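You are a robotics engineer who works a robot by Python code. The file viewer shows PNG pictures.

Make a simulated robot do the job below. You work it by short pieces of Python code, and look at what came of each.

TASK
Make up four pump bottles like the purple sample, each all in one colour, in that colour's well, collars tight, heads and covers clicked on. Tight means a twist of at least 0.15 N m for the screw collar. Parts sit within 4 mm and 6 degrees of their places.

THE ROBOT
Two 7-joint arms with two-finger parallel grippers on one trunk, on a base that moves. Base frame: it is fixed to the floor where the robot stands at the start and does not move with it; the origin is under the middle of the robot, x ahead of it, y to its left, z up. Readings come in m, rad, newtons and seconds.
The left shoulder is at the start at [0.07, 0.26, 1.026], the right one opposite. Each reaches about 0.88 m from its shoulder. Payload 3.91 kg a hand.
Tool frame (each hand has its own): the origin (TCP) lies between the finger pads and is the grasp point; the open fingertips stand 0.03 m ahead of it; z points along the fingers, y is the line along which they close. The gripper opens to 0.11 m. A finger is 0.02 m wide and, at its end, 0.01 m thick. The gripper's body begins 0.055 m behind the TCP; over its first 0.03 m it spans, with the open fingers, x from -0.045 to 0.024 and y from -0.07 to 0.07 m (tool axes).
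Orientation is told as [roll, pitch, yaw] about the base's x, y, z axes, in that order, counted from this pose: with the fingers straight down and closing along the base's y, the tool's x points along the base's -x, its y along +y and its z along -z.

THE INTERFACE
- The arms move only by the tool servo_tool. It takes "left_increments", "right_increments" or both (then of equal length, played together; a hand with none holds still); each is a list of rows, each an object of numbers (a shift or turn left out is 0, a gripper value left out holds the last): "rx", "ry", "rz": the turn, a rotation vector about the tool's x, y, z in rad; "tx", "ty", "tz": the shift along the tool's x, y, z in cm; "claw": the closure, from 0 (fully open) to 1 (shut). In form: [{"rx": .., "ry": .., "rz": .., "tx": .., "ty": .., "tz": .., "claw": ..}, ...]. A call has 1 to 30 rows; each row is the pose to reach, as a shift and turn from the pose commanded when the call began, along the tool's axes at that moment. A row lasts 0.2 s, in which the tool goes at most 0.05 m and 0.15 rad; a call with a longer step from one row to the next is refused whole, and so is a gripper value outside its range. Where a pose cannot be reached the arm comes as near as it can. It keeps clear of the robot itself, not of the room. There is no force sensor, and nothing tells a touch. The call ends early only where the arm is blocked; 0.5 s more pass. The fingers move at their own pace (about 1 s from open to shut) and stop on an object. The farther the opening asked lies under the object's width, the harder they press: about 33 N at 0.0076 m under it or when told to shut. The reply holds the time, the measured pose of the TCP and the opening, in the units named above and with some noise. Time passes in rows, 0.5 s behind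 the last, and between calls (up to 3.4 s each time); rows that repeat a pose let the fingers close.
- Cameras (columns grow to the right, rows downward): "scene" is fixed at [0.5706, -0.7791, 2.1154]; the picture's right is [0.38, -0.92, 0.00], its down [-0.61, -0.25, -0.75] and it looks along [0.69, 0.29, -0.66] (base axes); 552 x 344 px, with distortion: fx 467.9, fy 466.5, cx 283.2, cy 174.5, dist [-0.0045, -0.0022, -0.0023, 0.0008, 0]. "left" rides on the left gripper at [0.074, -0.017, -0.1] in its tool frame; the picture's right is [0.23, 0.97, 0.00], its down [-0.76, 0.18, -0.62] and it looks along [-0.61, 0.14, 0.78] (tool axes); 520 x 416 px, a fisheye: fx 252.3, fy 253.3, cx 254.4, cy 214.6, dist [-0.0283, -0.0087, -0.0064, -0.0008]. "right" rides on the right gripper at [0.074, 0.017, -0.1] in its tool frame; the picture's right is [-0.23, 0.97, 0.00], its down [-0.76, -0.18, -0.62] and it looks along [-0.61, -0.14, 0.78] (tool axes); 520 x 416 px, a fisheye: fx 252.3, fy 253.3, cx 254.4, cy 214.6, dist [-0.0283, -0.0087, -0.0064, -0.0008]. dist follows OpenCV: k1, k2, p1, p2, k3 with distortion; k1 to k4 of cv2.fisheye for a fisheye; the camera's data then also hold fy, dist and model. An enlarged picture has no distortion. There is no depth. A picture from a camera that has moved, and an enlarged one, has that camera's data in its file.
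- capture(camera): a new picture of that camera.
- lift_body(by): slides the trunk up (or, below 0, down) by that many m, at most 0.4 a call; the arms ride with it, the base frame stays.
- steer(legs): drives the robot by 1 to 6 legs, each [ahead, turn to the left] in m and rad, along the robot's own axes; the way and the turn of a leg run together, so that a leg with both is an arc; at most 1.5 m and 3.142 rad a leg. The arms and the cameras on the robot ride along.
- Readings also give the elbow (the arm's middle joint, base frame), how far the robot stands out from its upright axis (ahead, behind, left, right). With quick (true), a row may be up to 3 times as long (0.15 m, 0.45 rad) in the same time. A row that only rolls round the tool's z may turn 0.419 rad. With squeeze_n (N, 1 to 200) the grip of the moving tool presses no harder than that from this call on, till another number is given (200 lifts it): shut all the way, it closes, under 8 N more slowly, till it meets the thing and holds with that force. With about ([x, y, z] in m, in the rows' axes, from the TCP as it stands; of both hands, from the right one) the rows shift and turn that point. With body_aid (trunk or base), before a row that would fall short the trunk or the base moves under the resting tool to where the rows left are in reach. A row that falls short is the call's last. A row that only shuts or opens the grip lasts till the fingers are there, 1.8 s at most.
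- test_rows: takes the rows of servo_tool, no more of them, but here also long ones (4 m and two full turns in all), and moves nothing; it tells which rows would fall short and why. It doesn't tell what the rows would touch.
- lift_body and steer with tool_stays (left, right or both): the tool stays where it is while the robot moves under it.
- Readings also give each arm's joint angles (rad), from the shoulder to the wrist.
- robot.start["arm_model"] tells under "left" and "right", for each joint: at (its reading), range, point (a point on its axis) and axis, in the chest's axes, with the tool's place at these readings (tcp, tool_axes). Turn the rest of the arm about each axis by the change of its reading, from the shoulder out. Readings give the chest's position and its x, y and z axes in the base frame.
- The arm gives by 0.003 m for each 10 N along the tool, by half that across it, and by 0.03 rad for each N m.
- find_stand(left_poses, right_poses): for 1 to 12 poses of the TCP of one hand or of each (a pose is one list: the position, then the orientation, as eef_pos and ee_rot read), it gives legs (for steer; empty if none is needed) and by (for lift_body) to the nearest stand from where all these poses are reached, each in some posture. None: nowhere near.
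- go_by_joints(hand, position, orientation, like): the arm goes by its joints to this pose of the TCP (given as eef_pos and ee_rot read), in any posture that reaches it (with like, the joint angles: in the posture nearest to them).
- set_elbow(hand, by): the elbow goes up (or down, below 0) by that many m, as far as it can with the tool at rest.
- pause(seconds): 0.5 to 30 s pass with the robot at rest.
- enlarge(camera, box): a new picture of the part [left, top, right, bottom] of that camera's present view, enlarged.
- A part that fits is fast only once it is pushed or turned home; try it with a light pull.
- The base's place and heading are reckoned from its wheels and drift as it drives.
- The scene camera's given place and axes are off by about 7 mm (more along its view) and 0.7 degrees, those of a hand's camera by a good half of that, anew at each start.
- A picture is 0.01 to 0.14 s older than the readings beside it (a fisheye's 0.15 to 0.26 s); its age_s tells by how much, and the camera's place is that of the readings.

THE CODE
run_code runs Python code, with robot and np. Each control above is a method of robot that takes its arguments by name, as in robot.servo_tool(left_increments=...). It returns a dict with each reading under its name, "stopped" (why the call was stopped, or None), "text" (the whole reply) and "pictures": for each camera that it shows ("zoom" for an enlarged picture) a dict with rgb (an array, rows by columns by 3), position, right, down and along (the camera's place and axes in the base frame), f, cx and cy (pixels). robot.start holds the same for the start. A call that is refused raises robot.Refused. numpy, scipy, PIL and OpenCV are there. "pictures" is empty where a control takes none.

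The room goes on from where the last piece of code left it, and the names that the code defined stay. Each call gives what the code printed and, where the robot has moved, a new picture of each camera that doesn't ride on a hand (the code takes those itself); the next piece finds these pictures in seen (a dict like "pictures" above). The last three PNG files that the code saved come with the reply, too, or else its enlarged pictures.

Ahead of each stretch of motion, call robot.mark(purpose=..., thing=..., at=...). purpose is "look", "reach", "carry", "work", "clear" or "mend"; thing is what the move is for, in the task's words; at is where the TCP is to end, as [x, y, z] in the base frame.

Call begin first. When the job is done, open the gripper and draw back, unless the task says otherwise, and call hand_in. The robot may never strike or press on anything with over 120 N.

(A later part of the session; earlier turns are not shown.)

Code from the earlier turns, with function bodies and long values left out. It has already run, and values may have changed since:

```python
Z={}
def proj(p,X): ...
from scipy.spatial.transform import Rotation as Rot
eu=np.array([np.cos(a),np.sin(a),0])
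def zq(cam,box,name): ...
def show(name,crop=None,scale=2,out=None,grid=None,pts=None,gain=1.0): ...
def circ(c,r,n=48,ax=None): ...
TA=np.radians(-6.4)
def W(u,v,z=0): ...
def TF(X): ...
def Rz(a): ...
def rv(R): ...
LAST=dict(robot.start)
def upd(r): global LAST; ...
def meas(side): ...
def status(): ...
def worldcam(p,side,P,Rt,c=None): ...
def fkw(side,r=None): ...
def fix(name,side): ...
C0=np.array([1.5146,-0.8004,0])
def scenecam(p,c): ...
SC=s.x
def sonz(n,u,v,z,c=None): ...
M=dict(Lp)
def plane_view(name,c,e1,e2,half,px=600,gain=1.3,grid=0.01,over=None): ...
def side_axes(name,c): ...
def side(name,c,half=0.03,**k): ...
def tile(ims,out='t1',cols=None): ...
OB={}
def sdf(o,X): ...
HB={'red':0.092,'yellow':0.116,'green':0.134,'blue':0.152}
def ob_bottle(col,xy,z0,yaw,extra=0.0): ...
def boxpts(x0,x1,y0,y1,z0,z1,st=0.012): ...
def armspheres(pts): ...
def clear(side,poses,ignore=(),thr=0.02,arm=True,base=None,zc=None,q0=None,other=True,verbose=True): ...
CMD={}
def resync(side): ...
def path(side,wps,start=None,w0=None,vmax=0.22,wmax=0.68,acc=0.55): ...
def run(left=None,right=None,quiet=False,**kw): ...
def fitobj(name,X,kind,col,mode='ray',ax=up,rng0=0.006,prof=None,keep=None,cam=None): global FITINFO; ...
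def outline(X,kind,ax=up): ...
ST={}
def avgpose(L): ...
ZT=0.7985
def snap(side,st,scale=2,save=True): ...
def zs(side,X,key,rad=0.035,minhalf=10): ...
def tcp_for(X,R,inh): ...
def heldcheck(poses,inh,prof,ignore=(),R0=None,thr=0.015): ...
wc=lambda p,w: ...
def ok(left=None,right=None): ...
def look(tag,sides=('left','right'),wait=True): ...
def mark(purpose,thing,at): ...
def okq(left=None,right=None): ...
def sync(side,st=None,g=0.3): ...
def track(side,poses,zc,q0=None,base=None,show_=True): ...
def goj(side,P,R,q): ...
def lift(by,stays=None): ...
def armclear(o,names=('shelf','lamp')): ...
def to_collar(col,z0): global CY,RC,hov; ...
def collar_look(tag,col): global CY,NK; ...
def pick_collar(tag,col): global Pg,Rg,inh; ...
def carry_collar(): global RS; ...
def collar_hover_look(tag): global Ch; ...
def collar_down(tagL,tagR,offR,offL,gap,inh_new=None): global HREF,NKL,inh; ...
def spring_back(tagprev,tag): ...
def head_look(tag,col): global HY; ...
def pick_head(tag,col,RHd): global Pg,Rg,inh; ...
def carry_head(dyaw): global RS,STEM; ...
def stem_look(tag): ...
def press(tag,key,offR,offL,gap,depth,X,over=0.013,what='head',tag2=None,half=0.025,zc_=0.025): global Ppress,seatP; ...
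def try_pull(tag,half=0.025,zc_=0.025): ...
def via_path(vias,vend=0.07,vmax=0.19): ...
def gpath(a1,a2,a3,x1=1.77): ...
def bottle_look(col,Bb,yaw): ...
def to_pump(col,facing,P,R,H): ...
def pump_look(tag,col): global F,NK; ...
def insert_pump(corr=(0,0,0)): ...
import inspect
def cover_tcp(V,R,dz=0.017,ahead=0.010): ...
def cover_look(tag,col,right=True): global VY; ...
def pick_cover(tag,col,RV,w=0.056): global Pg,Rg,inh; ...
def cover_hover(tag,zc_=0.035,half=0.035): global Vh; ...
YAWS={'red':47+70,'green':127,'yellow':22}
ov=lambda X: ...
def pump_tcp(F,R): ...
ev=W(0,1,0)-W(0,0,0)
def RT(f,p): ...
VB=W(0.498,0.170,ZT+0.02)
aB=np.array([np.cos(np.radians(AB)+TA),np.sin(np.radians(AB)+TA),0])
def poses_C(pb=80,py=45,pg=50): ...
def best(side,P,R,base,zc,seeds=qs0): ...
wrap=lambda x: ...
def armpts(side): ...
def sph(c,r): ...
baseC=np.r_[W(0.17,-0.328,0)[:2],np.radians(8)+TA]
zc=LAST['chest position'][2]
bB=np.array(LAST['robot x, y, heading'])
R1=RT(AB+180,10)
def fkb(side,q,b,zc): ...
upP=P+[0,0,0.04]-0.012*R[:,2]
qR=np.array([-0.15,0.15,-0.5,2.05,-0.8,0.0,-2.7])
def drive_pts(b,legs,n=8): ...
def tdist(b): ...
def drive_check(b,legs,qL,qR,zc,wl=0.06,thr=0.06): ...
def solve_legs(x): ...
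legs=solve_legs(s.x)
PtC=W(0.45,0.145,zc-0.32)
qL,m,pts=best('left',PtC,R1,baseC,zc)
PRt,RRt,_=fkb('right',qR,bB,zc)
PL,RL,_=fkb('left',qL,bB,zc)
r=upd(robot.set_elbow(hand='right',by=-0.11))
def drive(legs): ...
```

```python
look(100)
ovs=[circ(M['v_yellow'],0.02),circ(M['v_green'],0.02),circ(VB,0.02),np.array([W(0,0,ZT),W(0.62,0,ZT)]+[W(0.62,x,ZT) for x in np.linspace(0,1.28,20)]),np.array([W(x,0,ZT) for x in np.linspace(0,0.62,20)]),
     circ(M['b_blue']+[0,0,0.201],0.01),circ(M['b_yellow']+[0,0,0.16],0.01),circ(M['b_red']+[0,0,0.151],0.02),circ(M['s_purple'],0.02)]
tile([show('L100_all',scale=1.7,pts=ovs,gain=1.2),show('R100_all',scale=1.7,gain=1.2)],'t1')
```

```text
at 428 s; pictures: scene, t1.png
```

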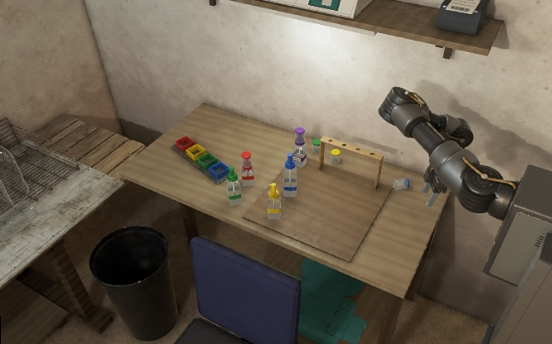

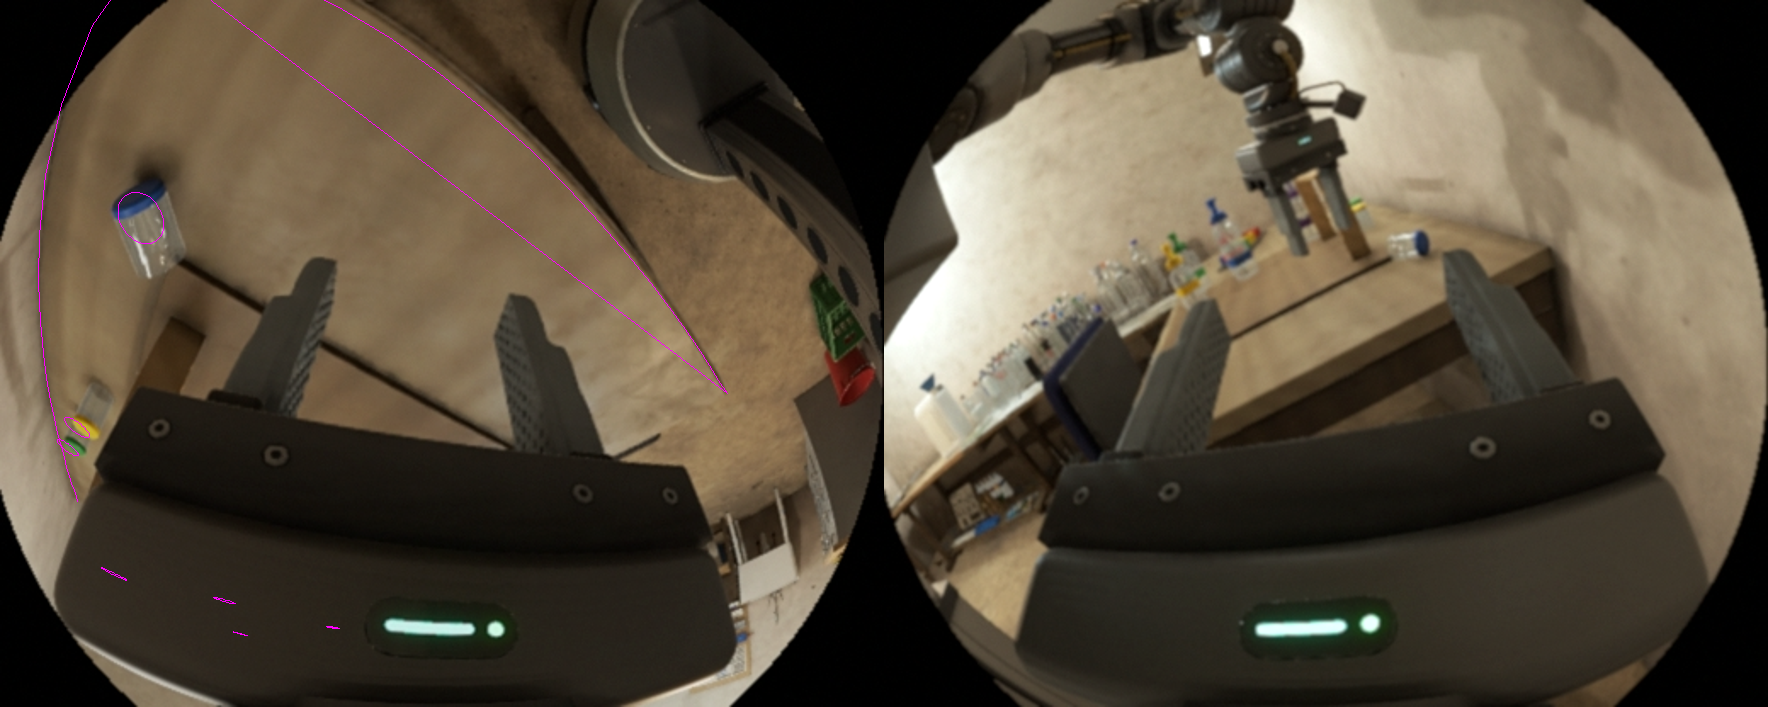

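```python
a=zs('left',VB,'vb',0.06); P,R=ST['L100'][1:]
b=zs('right',P-0.08*R[:,2],'hand',0.13)
def box_edges(x0,x1,y0,y1,z0,z1,P,R):
    L=[]
    for z in (z0,z1): L.append(np.array([[x0,y0,z],[x1,y0,z],[x1,y1,z],[x0,y1,z],[x0,y0,z]]))
    for x in (x0,x1):
        for y in (y0,y1): L.append(np.array([[x,y,z0],[x,y,z1]]))
    return [l@R.T+P for l in L]
ims=[plane_view(a,VB,eu,ev,0.06,grid=0.01),plane_view(b,P+R@[0.024,0,-0.08],R[:,1],-R[:,2],0.1,grid=0.01,over=box_edges(-.045,.024,-.06,.06,-.1,-.055,P,R))]
c=zs('left',M['v_yellow'],'vy',0.08); ims.append(side(c,M['v_yellow'],0.08,grid=0.01,over=outline(M['v_yellow'],'v')+outline(M['v_green'],'v')))
tile(ims,'t1')
```

```text
at 428 s; pictures: t1.png
```

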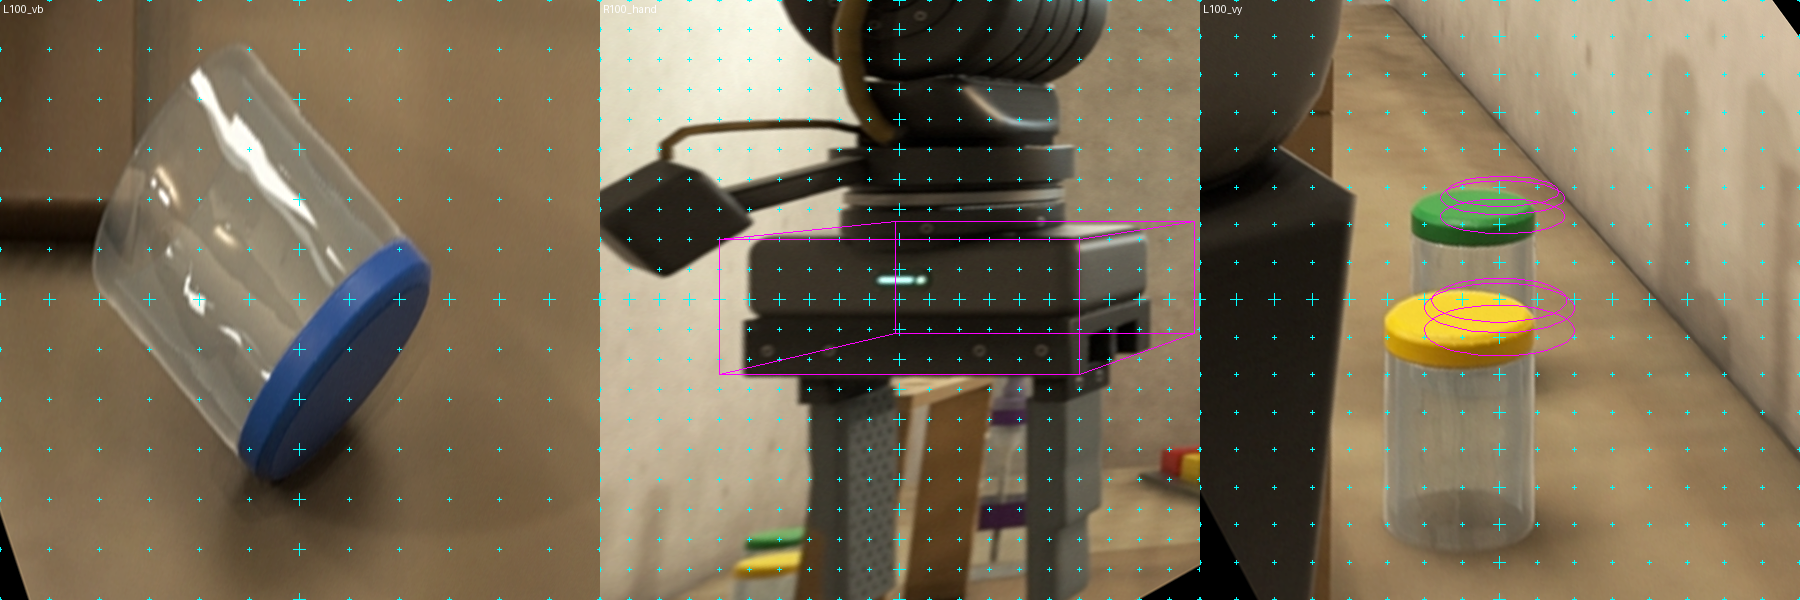

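```python
def shift_map(d,ang=0.0,about=None):
    """move everything fixed in the room by d (and turn it by ang about a point) in the wheels' frame"""
    global C0,eu,ev,TA,VB,aB,SCT
    about=np.zeros(3) if about is None else np.r_[about[:2],0]; Rr=Rz(ang); d=np.r_[d[:2],0]
    f=lambda X:Rr@(np.asarray(X)-about)+about+d
    for k in M: M[k]=f(M[k])
    for k,o in OB.items():
        if o[0]=='box': OB[k]=('box',f(o[1]),o[2],o[3]+ang)
        else: OB[k]=(o[0],f(np.r_[o[1][:2],o[1][2] if len(o[1])>2 else 0])[:len(o[1])])+tuple(o[2:])
    for k in YAWS: YAWS[k]+=np.degrees(ang)
    C0=f(C0); eu=Rr@eu; ev=Rr@ev; TA+=ang; VB=f(VB); aB=Rr@aB
    SCT=(Rr@SCT[0],f(SCT[1]))
SCT=(np.eye(3),np.zeros(3))
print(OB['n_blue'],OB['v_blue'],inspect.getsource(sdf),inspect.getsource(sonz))
def handpts(side,w):
    s=1 if side=='left' else -1; parts={}
    f=np.vstack([boxpts(-.01,.01,w/2,w/2+.01,0.005,.03),boxpts(-.01,.01,w/2,w/2+.017,-.055,0.005)])
    parts['finger']=np.vstack([f,f*[1,-1,1]])
    parts['body']=np.vstack([boxpts(-.025,.024,-max(.055,w/2+.015),max(.055,w/2+.015),-.1,-.055),boxpts(-.045,-.025,-.03,.03,-.1,-.055)])
    parts['flange']=np.vstack([circ([0,0,z],0.042,16) for z in (-.11,-.13,-.15)])
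    parts['cam']=np.vstack([boxpts(.06,.098,-.017*s-.017,-.017*s+.017,-.128,-.088),boxpts(.03,.08,-.015,.015,-.14,-.12)])
    return parts
```

```text
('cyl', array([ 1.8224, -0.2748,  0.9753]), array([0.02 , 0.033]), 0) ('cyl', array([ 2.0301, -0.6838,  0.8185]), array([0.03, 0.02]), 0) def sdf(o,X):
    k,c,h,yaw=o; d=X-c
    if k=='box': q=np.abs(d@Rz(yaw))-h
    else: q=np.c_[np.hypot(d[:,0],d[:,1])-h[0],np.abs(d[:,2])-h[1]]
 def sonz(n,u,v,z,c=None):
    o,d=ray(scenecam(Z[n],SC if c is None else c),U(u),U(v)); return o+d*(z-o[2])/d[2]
at 428 s; pictures: none, as the robot has not moved
```

```python
shift_map(-0.009*eu+0.008*ev)
l3=[[0.05,0.25],[0.125,0.0]]
o=drive_check(LAST['robot x, y, heading'],l3,np.array(LAST['left_joint angles']),np.array(LAST['right_joint angles']),LAST['chest position'][2],thr=0.08)
drive(l3)
look(101)
a=zs('left',VB,'vb',0.06)
def lying_ov(C,a): return [circ(C+t*a,r,48,a) for t,r in ((-0.028,0.02),(0.02,0.02),(0.026,0.02),(0.028,0.018))]
ims=[plane_view(a,VB,eu,ev,0.06,grid=0.01,over=lying_ov(VB,aB))]
b=zs('right',VB,'vb',0.06)
if b: ims.append(side(b,VB,0.06,grid=0.01,over=lying_ov(VB,aB)))
tile(ims,'t1'); tile([show('L101_all',scale=1.5,gain=1.2),show('R101_all',scale=1.5,gain=1.2)],'t0')
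```

```text
end [ 0.17  -0.345] 10.2 table dist 0.345 {('right', 'elbow', 'sidewall'): (0.043, 0), ('left', 'finger', 'v_blue'): (0.068, 16), ('left', 'body', 'plank'): (0.072, 16), ('left', 'finger', 'post-1'): (0.076, 16), ('left', 'body', 'post-1'): (0.077, 16), ('left', 'finger', 'plank'): (0.077, 16), ('left', 'j5', 'wall'): (0.076, 16)}
t 430.7 base [1.6263, -1.1508, 0.059] table frame [ 0.1591 -0.3438] 9.8 chest z 1.2571
left [ 1.947  -0.7023  0.9366] [ 0.    -0.175  2.184] w 0.0602 q [ 1.87  1.07 -2.26  2.28 -1.33 -0.14 -1.43] elb [0.33 0.27 1.3 ]
right [ 1.9262 -1.0617  0.9527] [-2.203  1.319  2.357] w 0.0803 q [-0.1   0.23 -0.62  2.06 -0.65  0.02 -2.67] elb [ 0.28 -0.66  0.89]
at 431 s; pictures: scene, t1.png, t0.png
```

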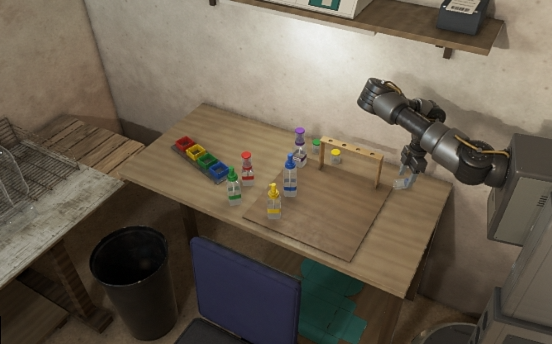

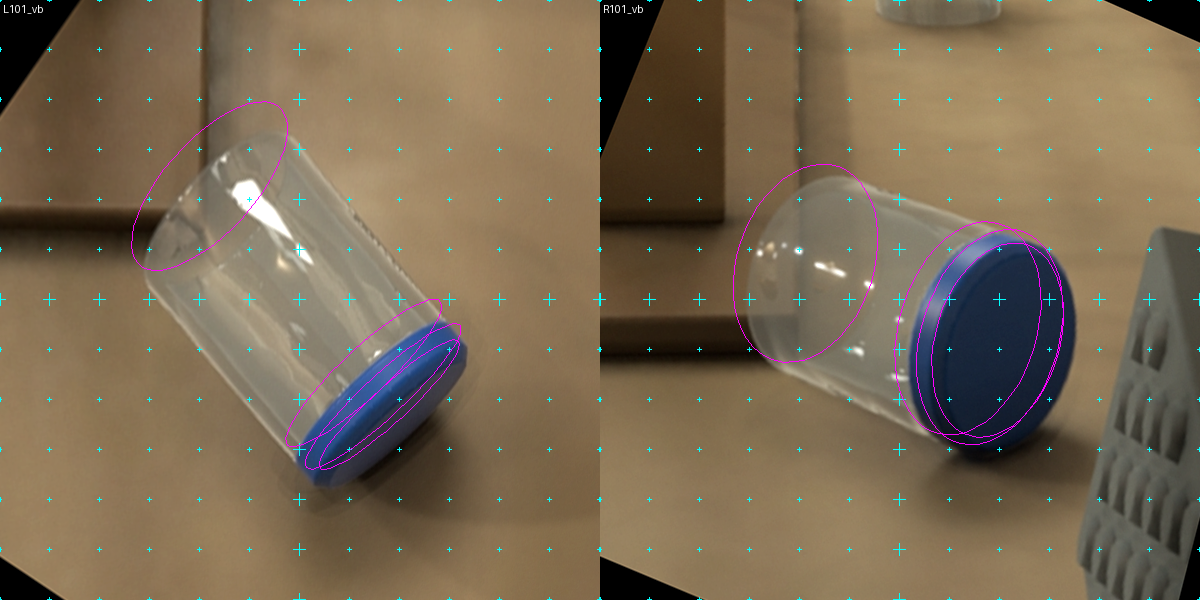

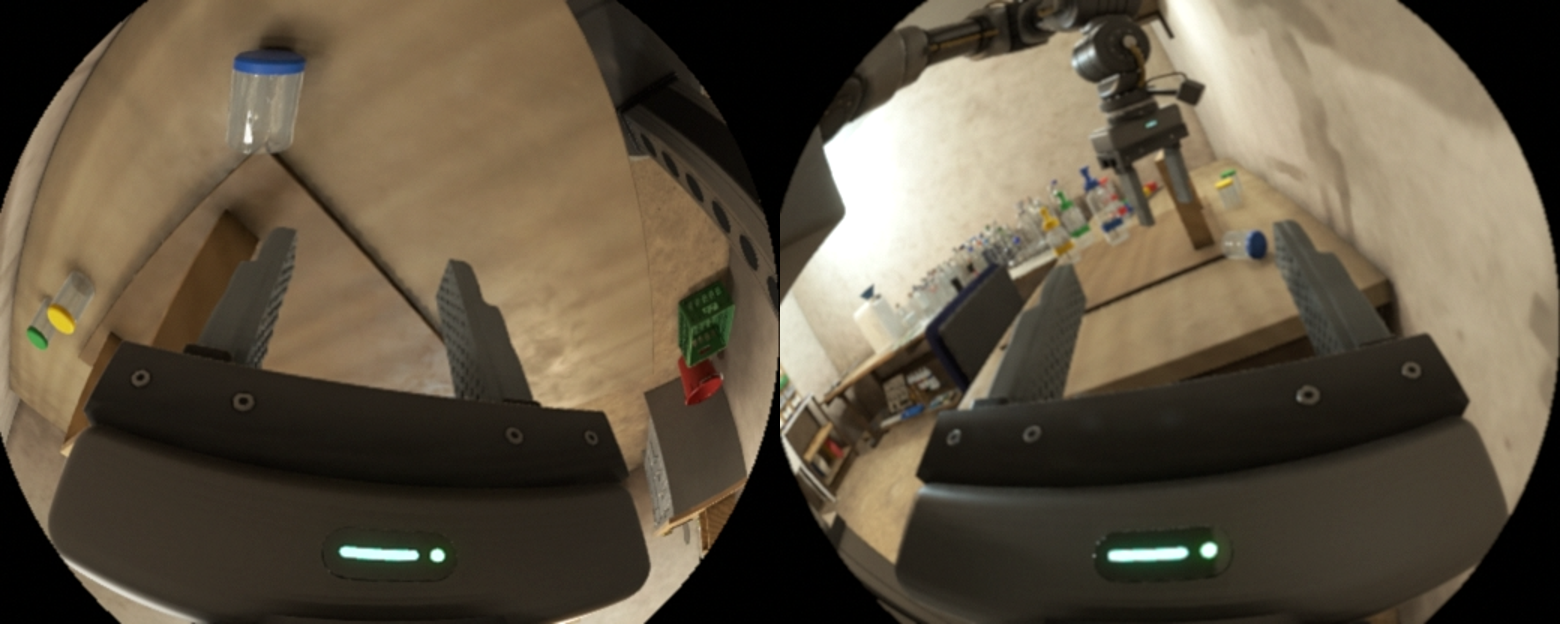

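```python
aB=np.array([np.cos(np.radians(-50.7)+TA),np.sin(np.radians(-50.7)+TA),0])
T0=VB+0.0015*eu-0.0045*ev+0.028*aB
X,e,q=fitobj(a,T0,'v','blue','ray',ax=aB); print(TF(X)-TF(T0),e,q,FITINFO['scale'])
X=Z[a]['position']+(X-Z[a]['position'])*((ZT+0.02-Z[a]['position'][2])/(X[2]-Z[a]['position'][2])); VBn=X-0.028*aB; print(TF(VBn)-TF(VB))
ims=[plane_view(a,VBn,eu,ev,0.05,grid=0.01,over=lying_ov(VBn,aB))]
for s in ('left','right'):
    for k in ('yellow','green'):
        c=zs(s,M['v_'+k],'v'+k,0.05)
        Xv,e,q=fitobj(c,M['v_'+k],'v',k,'z',rng0=0.008); print(s,k,np.round(TF(Xv)-TF(M['v_'+k]),4),e,q,round(FITINFO['scale'],3))
        if k=='yellow': ims.append(side(c,M['v_'+k],0.05,grid=0.01,over=outline(Xv,'v')))
tile(ims,'t1')
for pb in (80,75,70):
    R1=RT(-50.7+180,90-pb); G=VBn+0.008*aB-0.016*R1[:,2]; print(pb,end=' '); clear('left',[(G+[0,0,0.04],R1,0.06),(G,R1,0.056)],thr=0.05,ignore=('v_blue',),other=False)
```

```text
[-0.      0.0007  0.0002] 0.22 0.98 0.9730412668825665
[ 0.0015 -0.0037  0.    ]
left yellow [-0.0018 -0.0133  0.    ] 0.08 0.99 0.973
left green [-0.0015 -0.0182  0.    ] 0.09 0.94 0.956
right yellow [-0.     -0.0193  0.    ] 0.12 1.0 0.963
right green [ 0.0007 -0.0258  0.    ] 0.12 0.92 0.941
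80 left n 2 margin (np.float64(0.29), 0) j7 [-1.7  -1.75 -1.7  -1.75] near: {'j5-wall': (0.001, 1), 'finger-table': (0.004, 1), 'cam-wall': (0.012, 0), 'j6-wall': (0.038, 1), 'finger-board': (0.042, 1), 'body-wall': (0.045, 0)}
75 left n 2 margin (np.float64(0.25), 0) j7 [-1.64 -1.68 -1.64 -1.68] near: {'j5-wall': (-0.014, 1), 'finger-table': (0.004, 1), 'cam-wall': (0.006, 1), 'j6-wall': (0.027, 1), 'body-wall': (0.039, 0), 'finger-board': (0.041, 1), 'flange-wall': (0.047, 0)}
70 left n 2 margin (np.float64(0.21), 0) j7 [-1.59 -1.63 -1.59 -1.63] near: {'j5-wall': (-0.028, 1), 'cam-wall': (-0.0, 1), 'finger-table': (0.003, 1), 'j6-wall': (0.016, 1), 'body-wall': (0.033, 0), 'flange-wall': (0.039, 1), 'finger-board': (0.041, 1)}
at 431 s; pictures: t1.png
```

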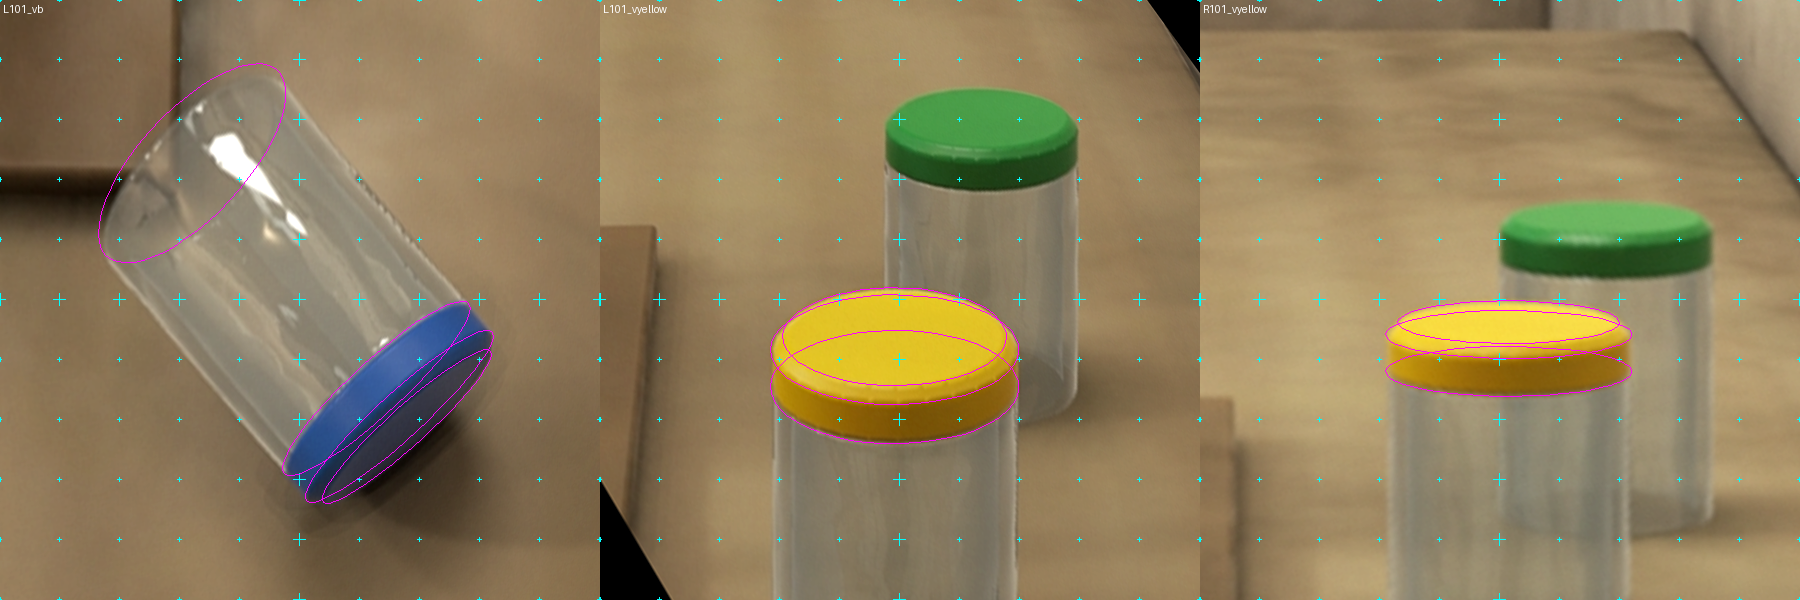

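```python
shift_map(0.0005*eu-0.0045*ev); VB=VBn-[0,0,0.001]
ims=[]
for k in ('blue','yellow','green'):
    Ct=M['b_'+k]+[0,0,HB[k]+0.010]; c=zs('right',Ct,'c'+k,0.06)
    ims.append(side(c,Ct,0.05,grid=0.01,over=outline(Ct,'c')+outline(Ct+[0,0,0.036],'h')))
tile(ims,'t0')
PBv=86; R1=RT(-50.7+180,90-PBv); G=VB+0.008*aB-0.0165*R1[:,2]; pre=G+[0,0,0.045]
sync('left'); P,R=CMD['left']
pl=path('left',[dict(P=pre+[0,0,0.02]-0.004*eu,R=R1,w=0.06,b=0.02),dict(P=pre,v=0.1)],vmax=0.15)
clear('left',pl+[(G,R1,0.056)],thr=0.04,other=False); o=track('left',pl,LAST['chest position'][2]); armclear(o); ok(pl)
mark('reach','the blue cover',G)
run(left=pl)
look(102); a=zs('left',VB,'vb',0.05); b=zs('right',VB+[0,0,0.03],'vb',0.08)
X,e,q=fitobj(a,VB+0.028*aB,'v','blue','ray',ax=aB); print(TF(X)-TF(VB+0.028*aB),e,q,FITINFO['scale'])
tile([plane_view(a,VB,eu,ev,0.05,grid=0.01,over=lying_ov(VB,aB)),side(b,VB+[0,0,0.03],0.07,grid=0.01,over=lying_ov(VB,aB)),show('R102_all',crop=[200,0,400,200],scale=3)],'t1')
```

```text
left n 6 margin (np.float64(0.2), 0) j7 [-1.48 -1.83 -1.48 -1.83] near: {'finger-v_blue': (-0.004, 5), 'finger-table': (0.005, 5), 'j5-wall': (0.02, 5), 'cam-wall': (0.021, 4)}
zc 1.2577 min margin 0.20 at 0 [ 1.88  1.04 -2.3   2.22 -1.27 -0.13 -1.48] end [ 1.66  1.   -2.16  1.89 -1.13 -0.12 -1.78] j7 range [-1.78 -1.48]
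{'shelf': np.float64(0.101), 'lamp': np.float64(0.088)}
left t 433.1 P [ 2.0267 -0.6927  0.8759] err mm [ 0.3 -3.1 -3.1] fk [ 1.2 -2.7 -1.8] rot mrad [ 2.  1. -0.] w 0.0602 q [ 1.66  1.   -2.16  1.91 -1.13 -0.14 -1.76] zc 1.2576
[-0.0003 -0.0007 -0.0001] 0.12 0.99 0.9873050201737068
at 434 s; pictures: scene, t0.png, t1.png
```

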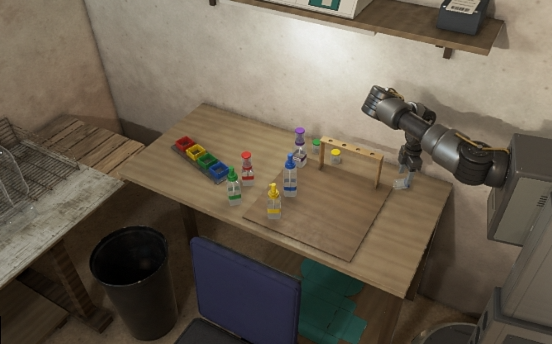

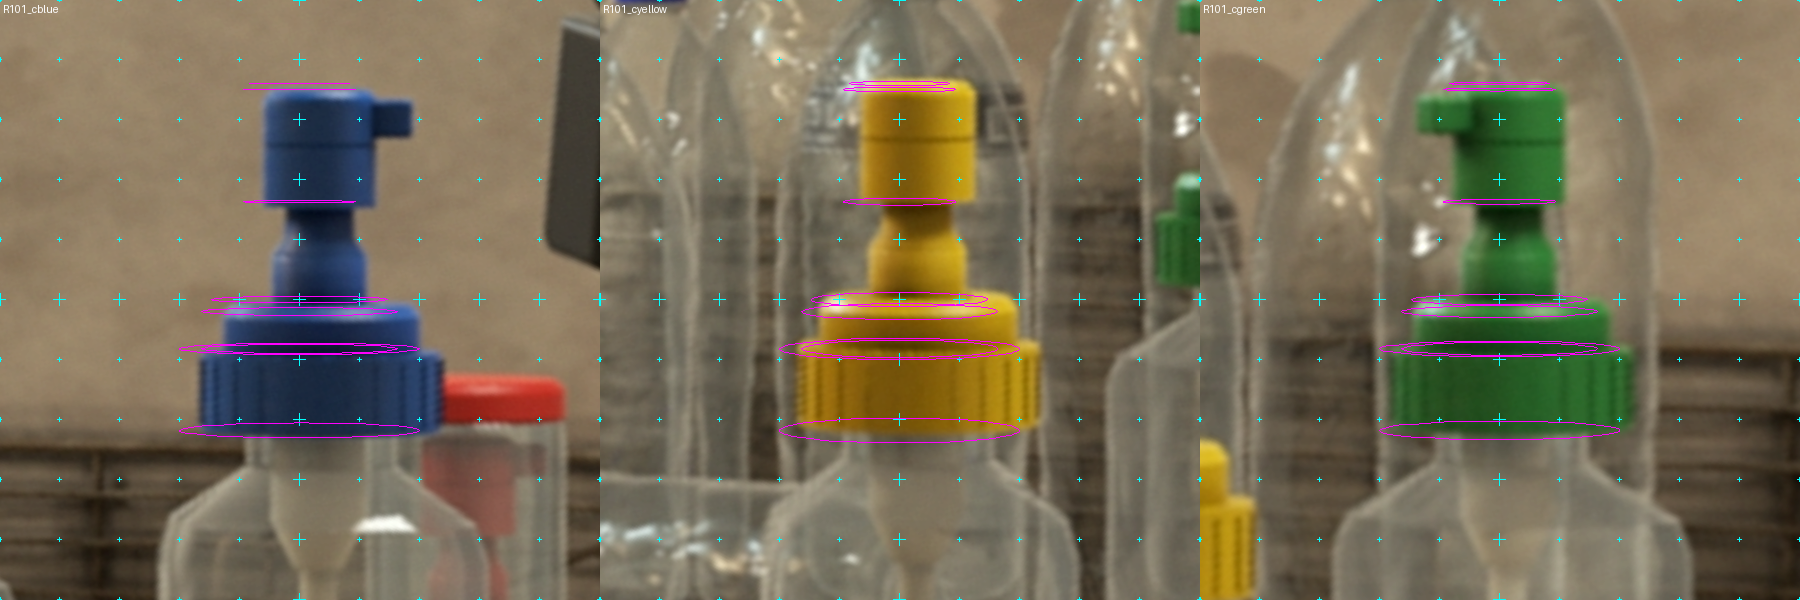

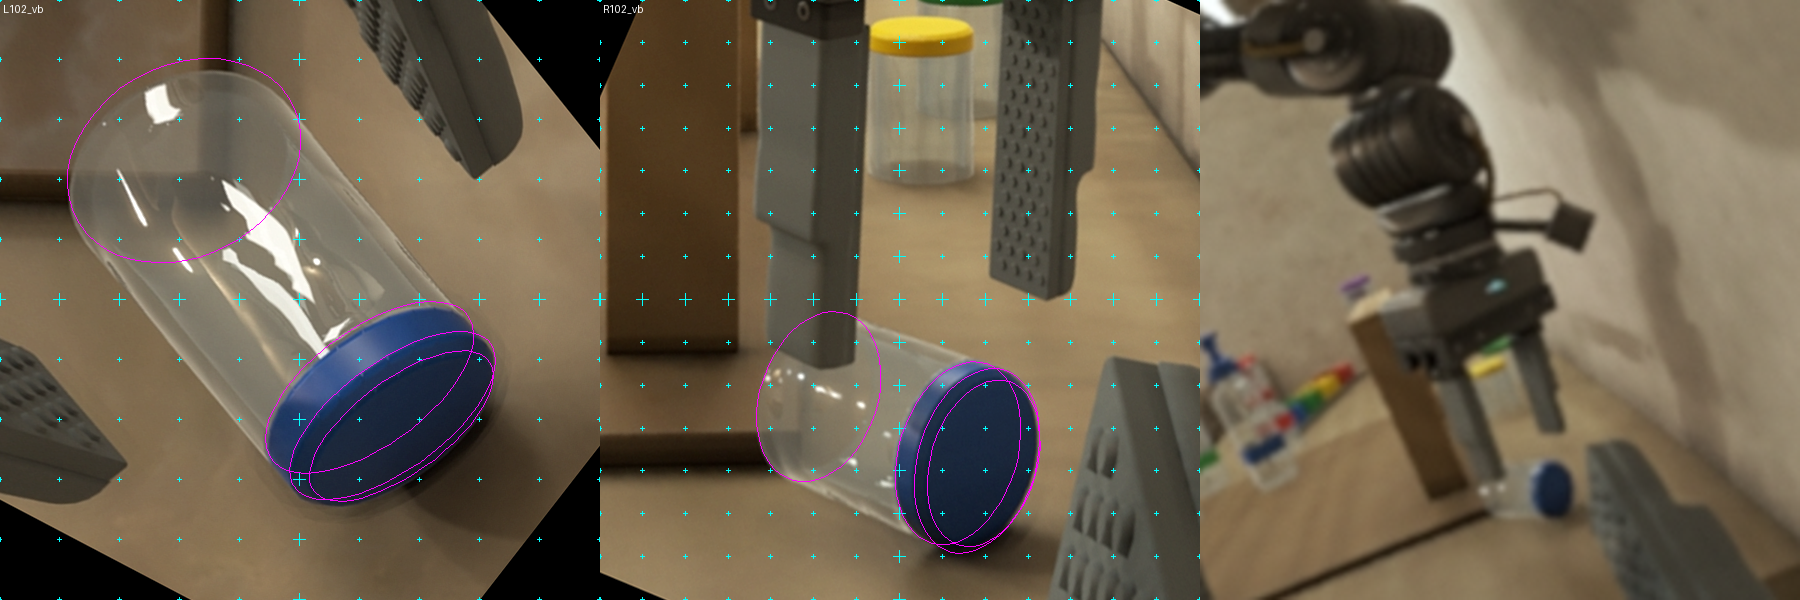

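```python
for k,d in (('blue',0.0035),('yellow',0.0032),('green',0.002)):
    M['b_'+k]=M['b_'+k]+d*eu; ob_bottle(k,M['b_'+k][:2],M['b_'+k][2],np.radians(YAWS[k]),0.046)
VB=X-0.028*aB; G=VB+0.008*aB-0.0165*R1[:,2]
sync('left')
pl=path('left',[dict(P=G+[0,0,0.02],R=R1,b=0.008),dict(P=G,w=0.054,v=0.06)],vmax=0.1); ok(pl)
run(left=pl+[pl[-1]]+[(G,R1,0.0)],squeeze_n=200)
assert 0.036<LAST['left_width']<0.042
look(103,wait=False); a=zs('left',VB,'vb',0.05); b=zs('right',VB+[0,0,0.01],'vb',0.06)
Pg,Rg=ST['L103'][1:]
aH=aB-(aB@Rg[:,1])*Rg[:,1]; aH[2]=0; aH/=np.linalg.norm(aH)
X,e,q=fitobj(a,VB+0.028*aB,'v','blue','ray',ax=aH); print(TF(X)-TF(VB+0.028*aB),e,q,FITINFO['scale'])
inh=Rg.T@(X-Pg); axh=Rg.T@aH; print('inh',inh,'axis',axh); OB.pop('v_blue',None)
tile([plane_view(a,VB,eu,ev,0.05,grid=0.01,over=lying_ov(X-0.028*aH,aH)),side(b,VB+[0,0,0.01],0.05,grid=0.01,over=lying_ov(X-0.028*aH,aH))],'t1')
```

```text
left t 435.7 P [ 2.0235 -0.6903  0.8356] err mm [-2.6 -0.1  1.8] fk [-2.5  0.5  0.4] rot mrad [2. 1. 2.] w 0.0379 q [ 1.55  0.98 -2.17  1.83 -1.04 -0.18 -1.81] zc 1.2565
[-0.0011 -0.0004  0.0003] 0.15 0.94 0.9863621853052839
inh [ 0.0211 -0.0004  0.0161] axis [ 0.9974  0.     -0.0725]
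at 436 s; pictures: scene, t1.png
```

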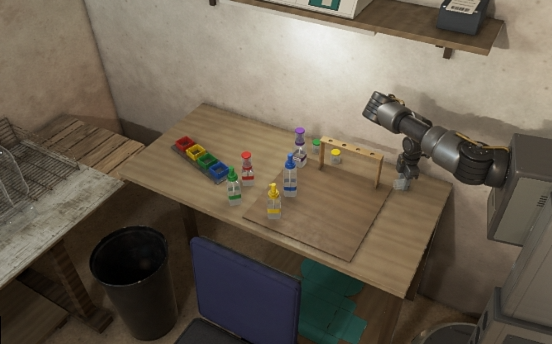

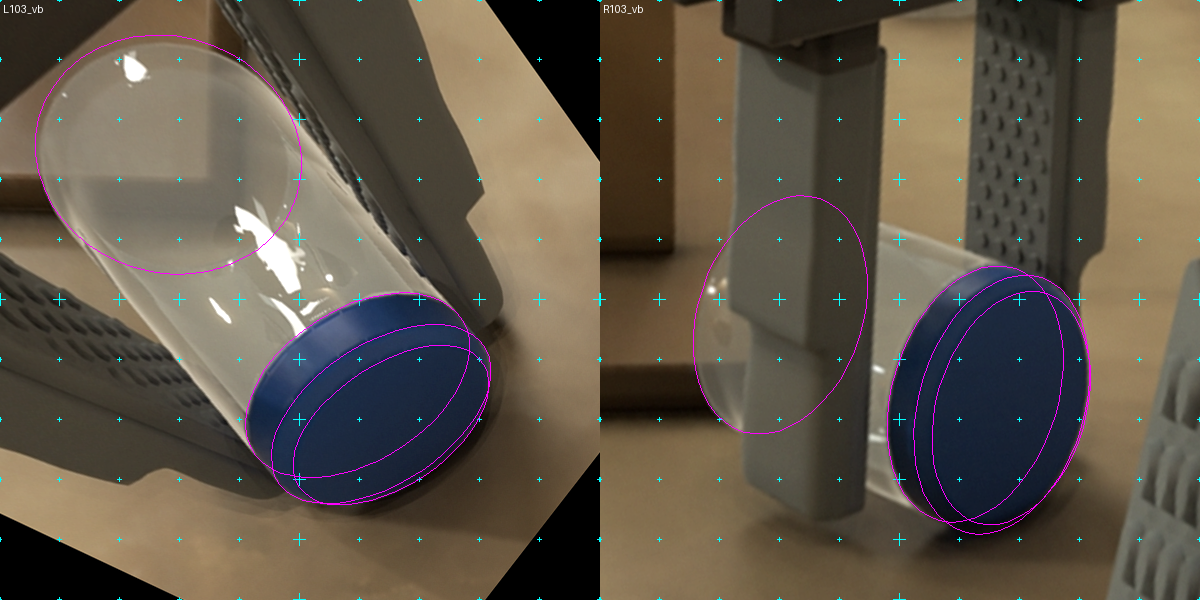

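```python
COL='blue'; NKL=M['b_blue']+[0,0,HB['blue']]; NK=NKL.copy()
pb=np.degrees(np.arccos(-axh[2])); R2=RT(80+180,-pb); print(pb,R2@axh)
NZ=np.array([np.cos(np.radians(5)),np.sin(np.radians(5)),0])
sync('left'); Pg=CMD['left'][0]; R1=CMD['left'][1]
hv=tcp_for(NKL+0.003*NZ+[0,0,0.056+0.062],R2,inh)
def slerp(Ra,Rb,t): return Rot.from_rotvec(t*rv(Rb@Ra.T)).as_matrix()@Ra
print(np.degrees(np.linalg.norm(rv(R2@R1.T))))
for w1,w2 in [((0.39,0.16,0.92,150,-3),(0.31,0.33,0.99,205,-40)),((0.40,0.15,0.91,160,-8),(0.32,0.34,0.98,225,-45)),((0.39,0.16,0.92,140,-10),(0.31,0.35,1.0,200,-55))]:
    pl=path('left',[dict(P=Pg+[0,0,0.04]-0.008*eu,v=0.12,b=0.02),dict(P=W(*w1[:3]),R=RT(*w1[3:]),b=0.07),dict(P=W(*w2[:3]),R=RT(*w2[3:]),b=0.09),dict(P=hv+[0,0,0.012]-0.035*ev,R=R2,b=0.025),dict(P=hv,v=0.06)],vmax=0.2)
    o=track('left',pl,LAST['chest position'][2]); armclear(o); clear('left',wc(pl,0.04),thr=0.04)
    heldcheck(pl,inh,[(-0.056,0.02),(-0.03,0.02),(0,0.02)],R0=R2,ignore=('table','board'),thr=0.04); print(len(pl),okq(pl))
```

```text
85.8400539413008 [ 0. -0.  1.]
145.6358242415558
zc 1.2565 min margin 0.19 at 6 [ 1.55  1.68 -1.82  2.32 -1.17 -0.27 -1.46] end [ 0.93  1.84 -2.07  1.81  1.06 -1.11 -1.54] j7 range [-1.88 -1.44]
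{'shelf': np.float64(0.149), 'lamp': np.float64(0.132)}
left n 25 margin (np.float64(0.19), 6) j7 [-1.81 -1.81 -1.4  -1.46] near: {'finger-table': (0.019, 0), 'j5-wall': (0.025, 0), 'cam-wall': (0.026, 0), 'body-plank': (0.033, 3), 'body-post-1': (0.034, 3), 'finger-board': (0.036, 0)}
held near: {'post-1': (0.039, 7), 'n_blue': (0.016, 24)}
25 OK
zc 1.2565 min margin 0.16 at 8 [ 1.46  1.72 -1.83  2.35 -1.   -0.43 -1.27] end [ 0.94  1.84 -2.07  1.81  1.06 -1.11 -1.54] j7 range [-1.89 -1.25]
{'shelf': np.float64(0.149), 'lamp': np.float64(0.132)}
left n 25 margin (np.float64(0.16), 8) j7 [-1.81 -1.81 -1.24 -1.46] near: {'finger-table': (0.019, 0), 'j5-wall': (0.025, 0), 'cam-wall': (0.026, 0), 'finger-post-1': (0.034, 8), 'finger-board': (0.036, 0), 'body-plank': (0.036, 7), 'body-post-1': (0.038, 3)}
held near: {'post-1': (0.029, 9), 'n_blue': (0.016, 24)}
25 OK
zc 1.2565 min margin 0.22 at 5 [ 1.55  1.7  -1.87  2.29 -1.03 -0.2  -1.8 ] end [ 0.94  1.84 -2.07  1.81  1.06 -1.11 -1.54] j7 range [-1.89 -1.54]
{'shelf': np.float64(0.149), 'lamp': np.float64(0.132)}
left n 25 margin (np.float64(0.23), 6) j7 [-1.81 -1.86 -1.46 -1.46] near: {'finger-table': (0.019, 0), 'j5-wall': (0.025, 0), 'cam-wall': (0.026, 0), 'body-plank': (0.03, 3), 'body-post-1': (0.032, 3), 'finger-post-1': (0.033, 7), 'finger-board': (0.036, 0), 'finger-plank': (0.038, 6)}
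held near: {'plank': (0.038, 7), 'post-1': (0.035, 8), 'n_blue': (0.016, 24)}
25 OK
at 436 s; pictures: scene
```

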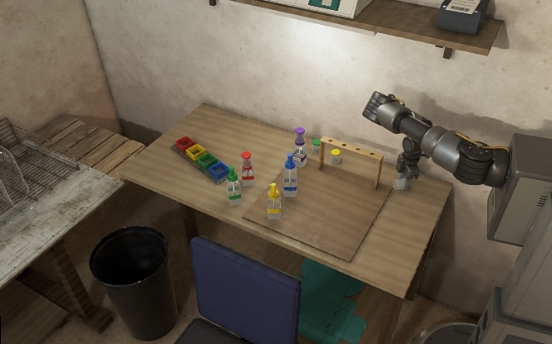

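```python
w1,w2=(0.385,0.155,0.92,148,-4),(0.305,0.33,0.99,205,-42)
pl=path('left',[dict(P=Pg+[0,0,0.04]-0.008*eu,v=0.12,b=0.02),dict(P=W(*w1[:3]),R=RT(*w1[3:]),b=0.07),dict(P=W(*w2[:3]),R=RT(*w2[3:]),b=0.09),dict(P=hv+[0,0,0.012]-0.035*ev,R=R2,b=0.025),dict(P=hv,v=0.06)],vmax=0.2); ok(pl)
mark('carry','the blue cover',tcp_for(NKL+[0,0,0.058],R2,inh))
run(left=pl)
def scene_fixed(name):
    q=scenecam(Z[name],SC); Rr,t=SCT
    q.update(position=Rr@q['position']+t,right=Rr@q['right'],down=Rr@q['down'],along=Rr@q['along']); return q
def zsc(X,name,rad=0.06):
    Rr,t=SCT; X0=Rr.T@(np.asarray(X)-t); p=scenecam(Z['s0'],SC); uv=proj(p,X0); half=max(12,rad/np.linalg.norm(X0-p['position'])*p['f'])
    zq('scene',[int(uv[0]-half),int(uv[1]-half),int(uv[0]+half),int(uv[1]+half)],name); Z[name]=scene_fixed(name); return name
def cover3(tag,zc_=0.035,half=0.045):
    global Vh
    look(tag); P,R=ST['L%s'%tag][1:]; Vh=P+R@inh; print('rim-NKL (table axes)',np.round(TF(Vh)-TF(NKL)-[0,0,0.056],4))
    c=NKL+[0,0,zc_]; a=zs('left',c,'cov',half*1.5); b=zs('right',c,'cov',half*1.3); s=zsc(c,'S%s_cov'%tag,half*1.3)
    tile([side(n,c,half,grid=0.005) for n in (a,s,b) if n],'t1')
    print([np.round([side_axes(n,c)[0]@eu,side_axes(n,c)[0]@ev],2) for n in (a,s,b) if n])
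cover3(104)
```

```text
left t 441.1 P [ 1.8146 -0.2859  1.0584] err mm [-1.6  1.6 -2.1] fk [-1.5  1.1 -2.3] rot mrad [-2. -2.  0.] w 0.0379 q [ 2.4   2.41 -2.33  1.84  0.5  -0.76 -2.35] zc 1.2568
rim-NKL (table axes) [0.0016 0.0014 0.06  ]
[array([ 0.96, -0.28]), array([ 0.47, -0.88]), array([0.97, 0.23])]
at 442 s; pictures: scene, t1.png
```

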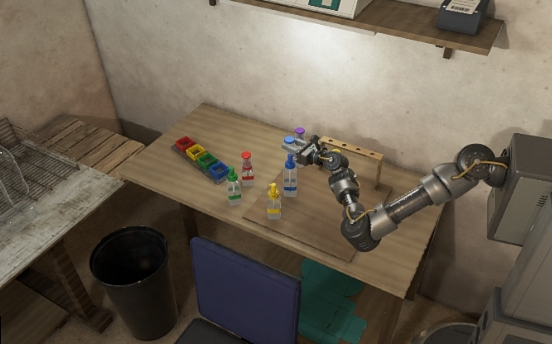

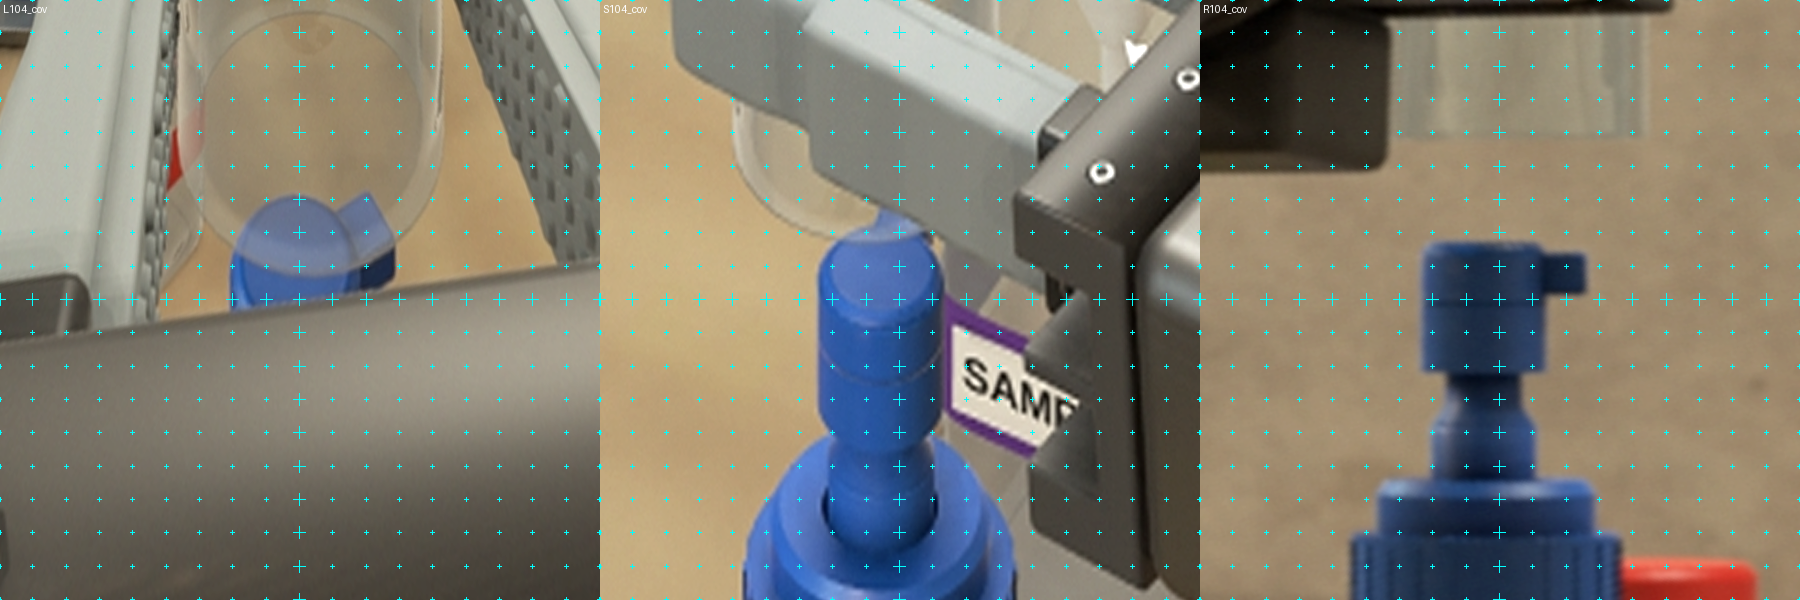

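```python
def solve_off(names,offs,X,wts=None):
    A=np.array([side_axes(n,X)[0][:2] for n in names]); w=np.ones(len(names)) if wts is None else np.array(wts)
    x=np.linalg.lstsq(A*w[:,None],np.array(offs)*w,rcond=None)[0]; print('off',np.round(1000*x,1),'res',np.round(1000*(A@x-offs),1)); return np.r_[x,0]
off=solve_off(['L104_cov','S104_cov','R104_cov'],[0.0025,-0.0021,0.0049],NKL)
print('elbow',TF(np.array(LAST['left_elbow'])))
sync('left'); P,R=CMD['left']; A=P-off
pl=path('left',[dict(P=A+0.003*NZ-[0,0,0.006],v=0.04,b=0.003),dict(P=A+0.003*NZ-[0,0,0.030],v=0.05,b=0.004),dict(P=A+0.0008*NZ-[0,0,0.039],v=0.04,b=0.002),dict(P=A+0.0008*NZ-[0,0,0.043],v=0.03)]); ok(pl)
o=track('left',pl+[(A-[0,0,0.075],R,0.04)],LAST['chest position'][2]); armclear(o,('table','board','n_yellow','b_yellow','plank','chair'))
pts,_=armpts('left'); print({n:round(min(sdf(OB[n],(c-[0,0,0.06])[None])[0]-r for c,r in armspheres(pts)),3) for n in ('board','n_yellow','b_yellow','chair')})
```

```text
off [4.4 4. ] res [ 0. -0. -0.]
elbow [-0.0222  0.1671  1.046 ]
zc 1.2568 min margin 0.07 at 6 [ 2.51  2.49 -2.49  1.71  0.6  -0.59 -2.41] end [ 2.51  2.49 -2.49  1.71  0.6  -0.59 -2.41] j7 range [-2.41 -2.3 ]
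{'table': np.float64(0.096), 'board': np.float64(0.087), 'n_yellow': np.float64(0.154), 'b_yellow': np.float64(0.169), 'plank': np.float64(0.162), 'chair': np.float64(0.137)}
{'board': np.float64(0.096), 'n_yellow': np.float64(0.153), 'b_yellow': np.float64(0.163), 'chair': np.float64(0.101)}
at 442 s; pictures: scene
```

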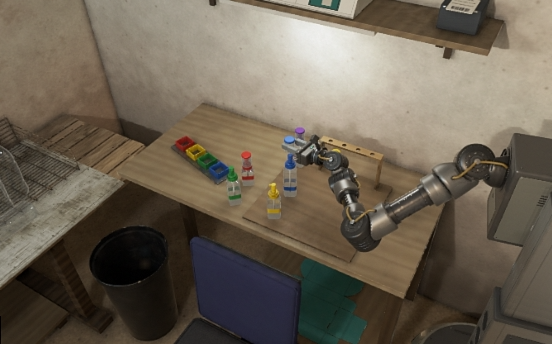

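```python
run(left=pl)
cover3(105,0.02,0.035)
```

```text
left t 443.3 P [ 1.8109 -0.2894  1.0168] err mm [-0.4  1.1  1.4] fk [0.4 1.2 0.4] rot mrad [ 1. -2. -1.] w 0.0379 q [ 2.45  2.45 -2.43  1.78  0.57 -0.67 -2.38] zc 1.2563
rim-NKL (table axes) [-0.001  -0.0018  0.0172]
[array([ 0.95, -0.3 ]), array([ 0.47, -0.88]), array([0.97, 0.23])]
at 444 s; pictures: scene, t1.png
```

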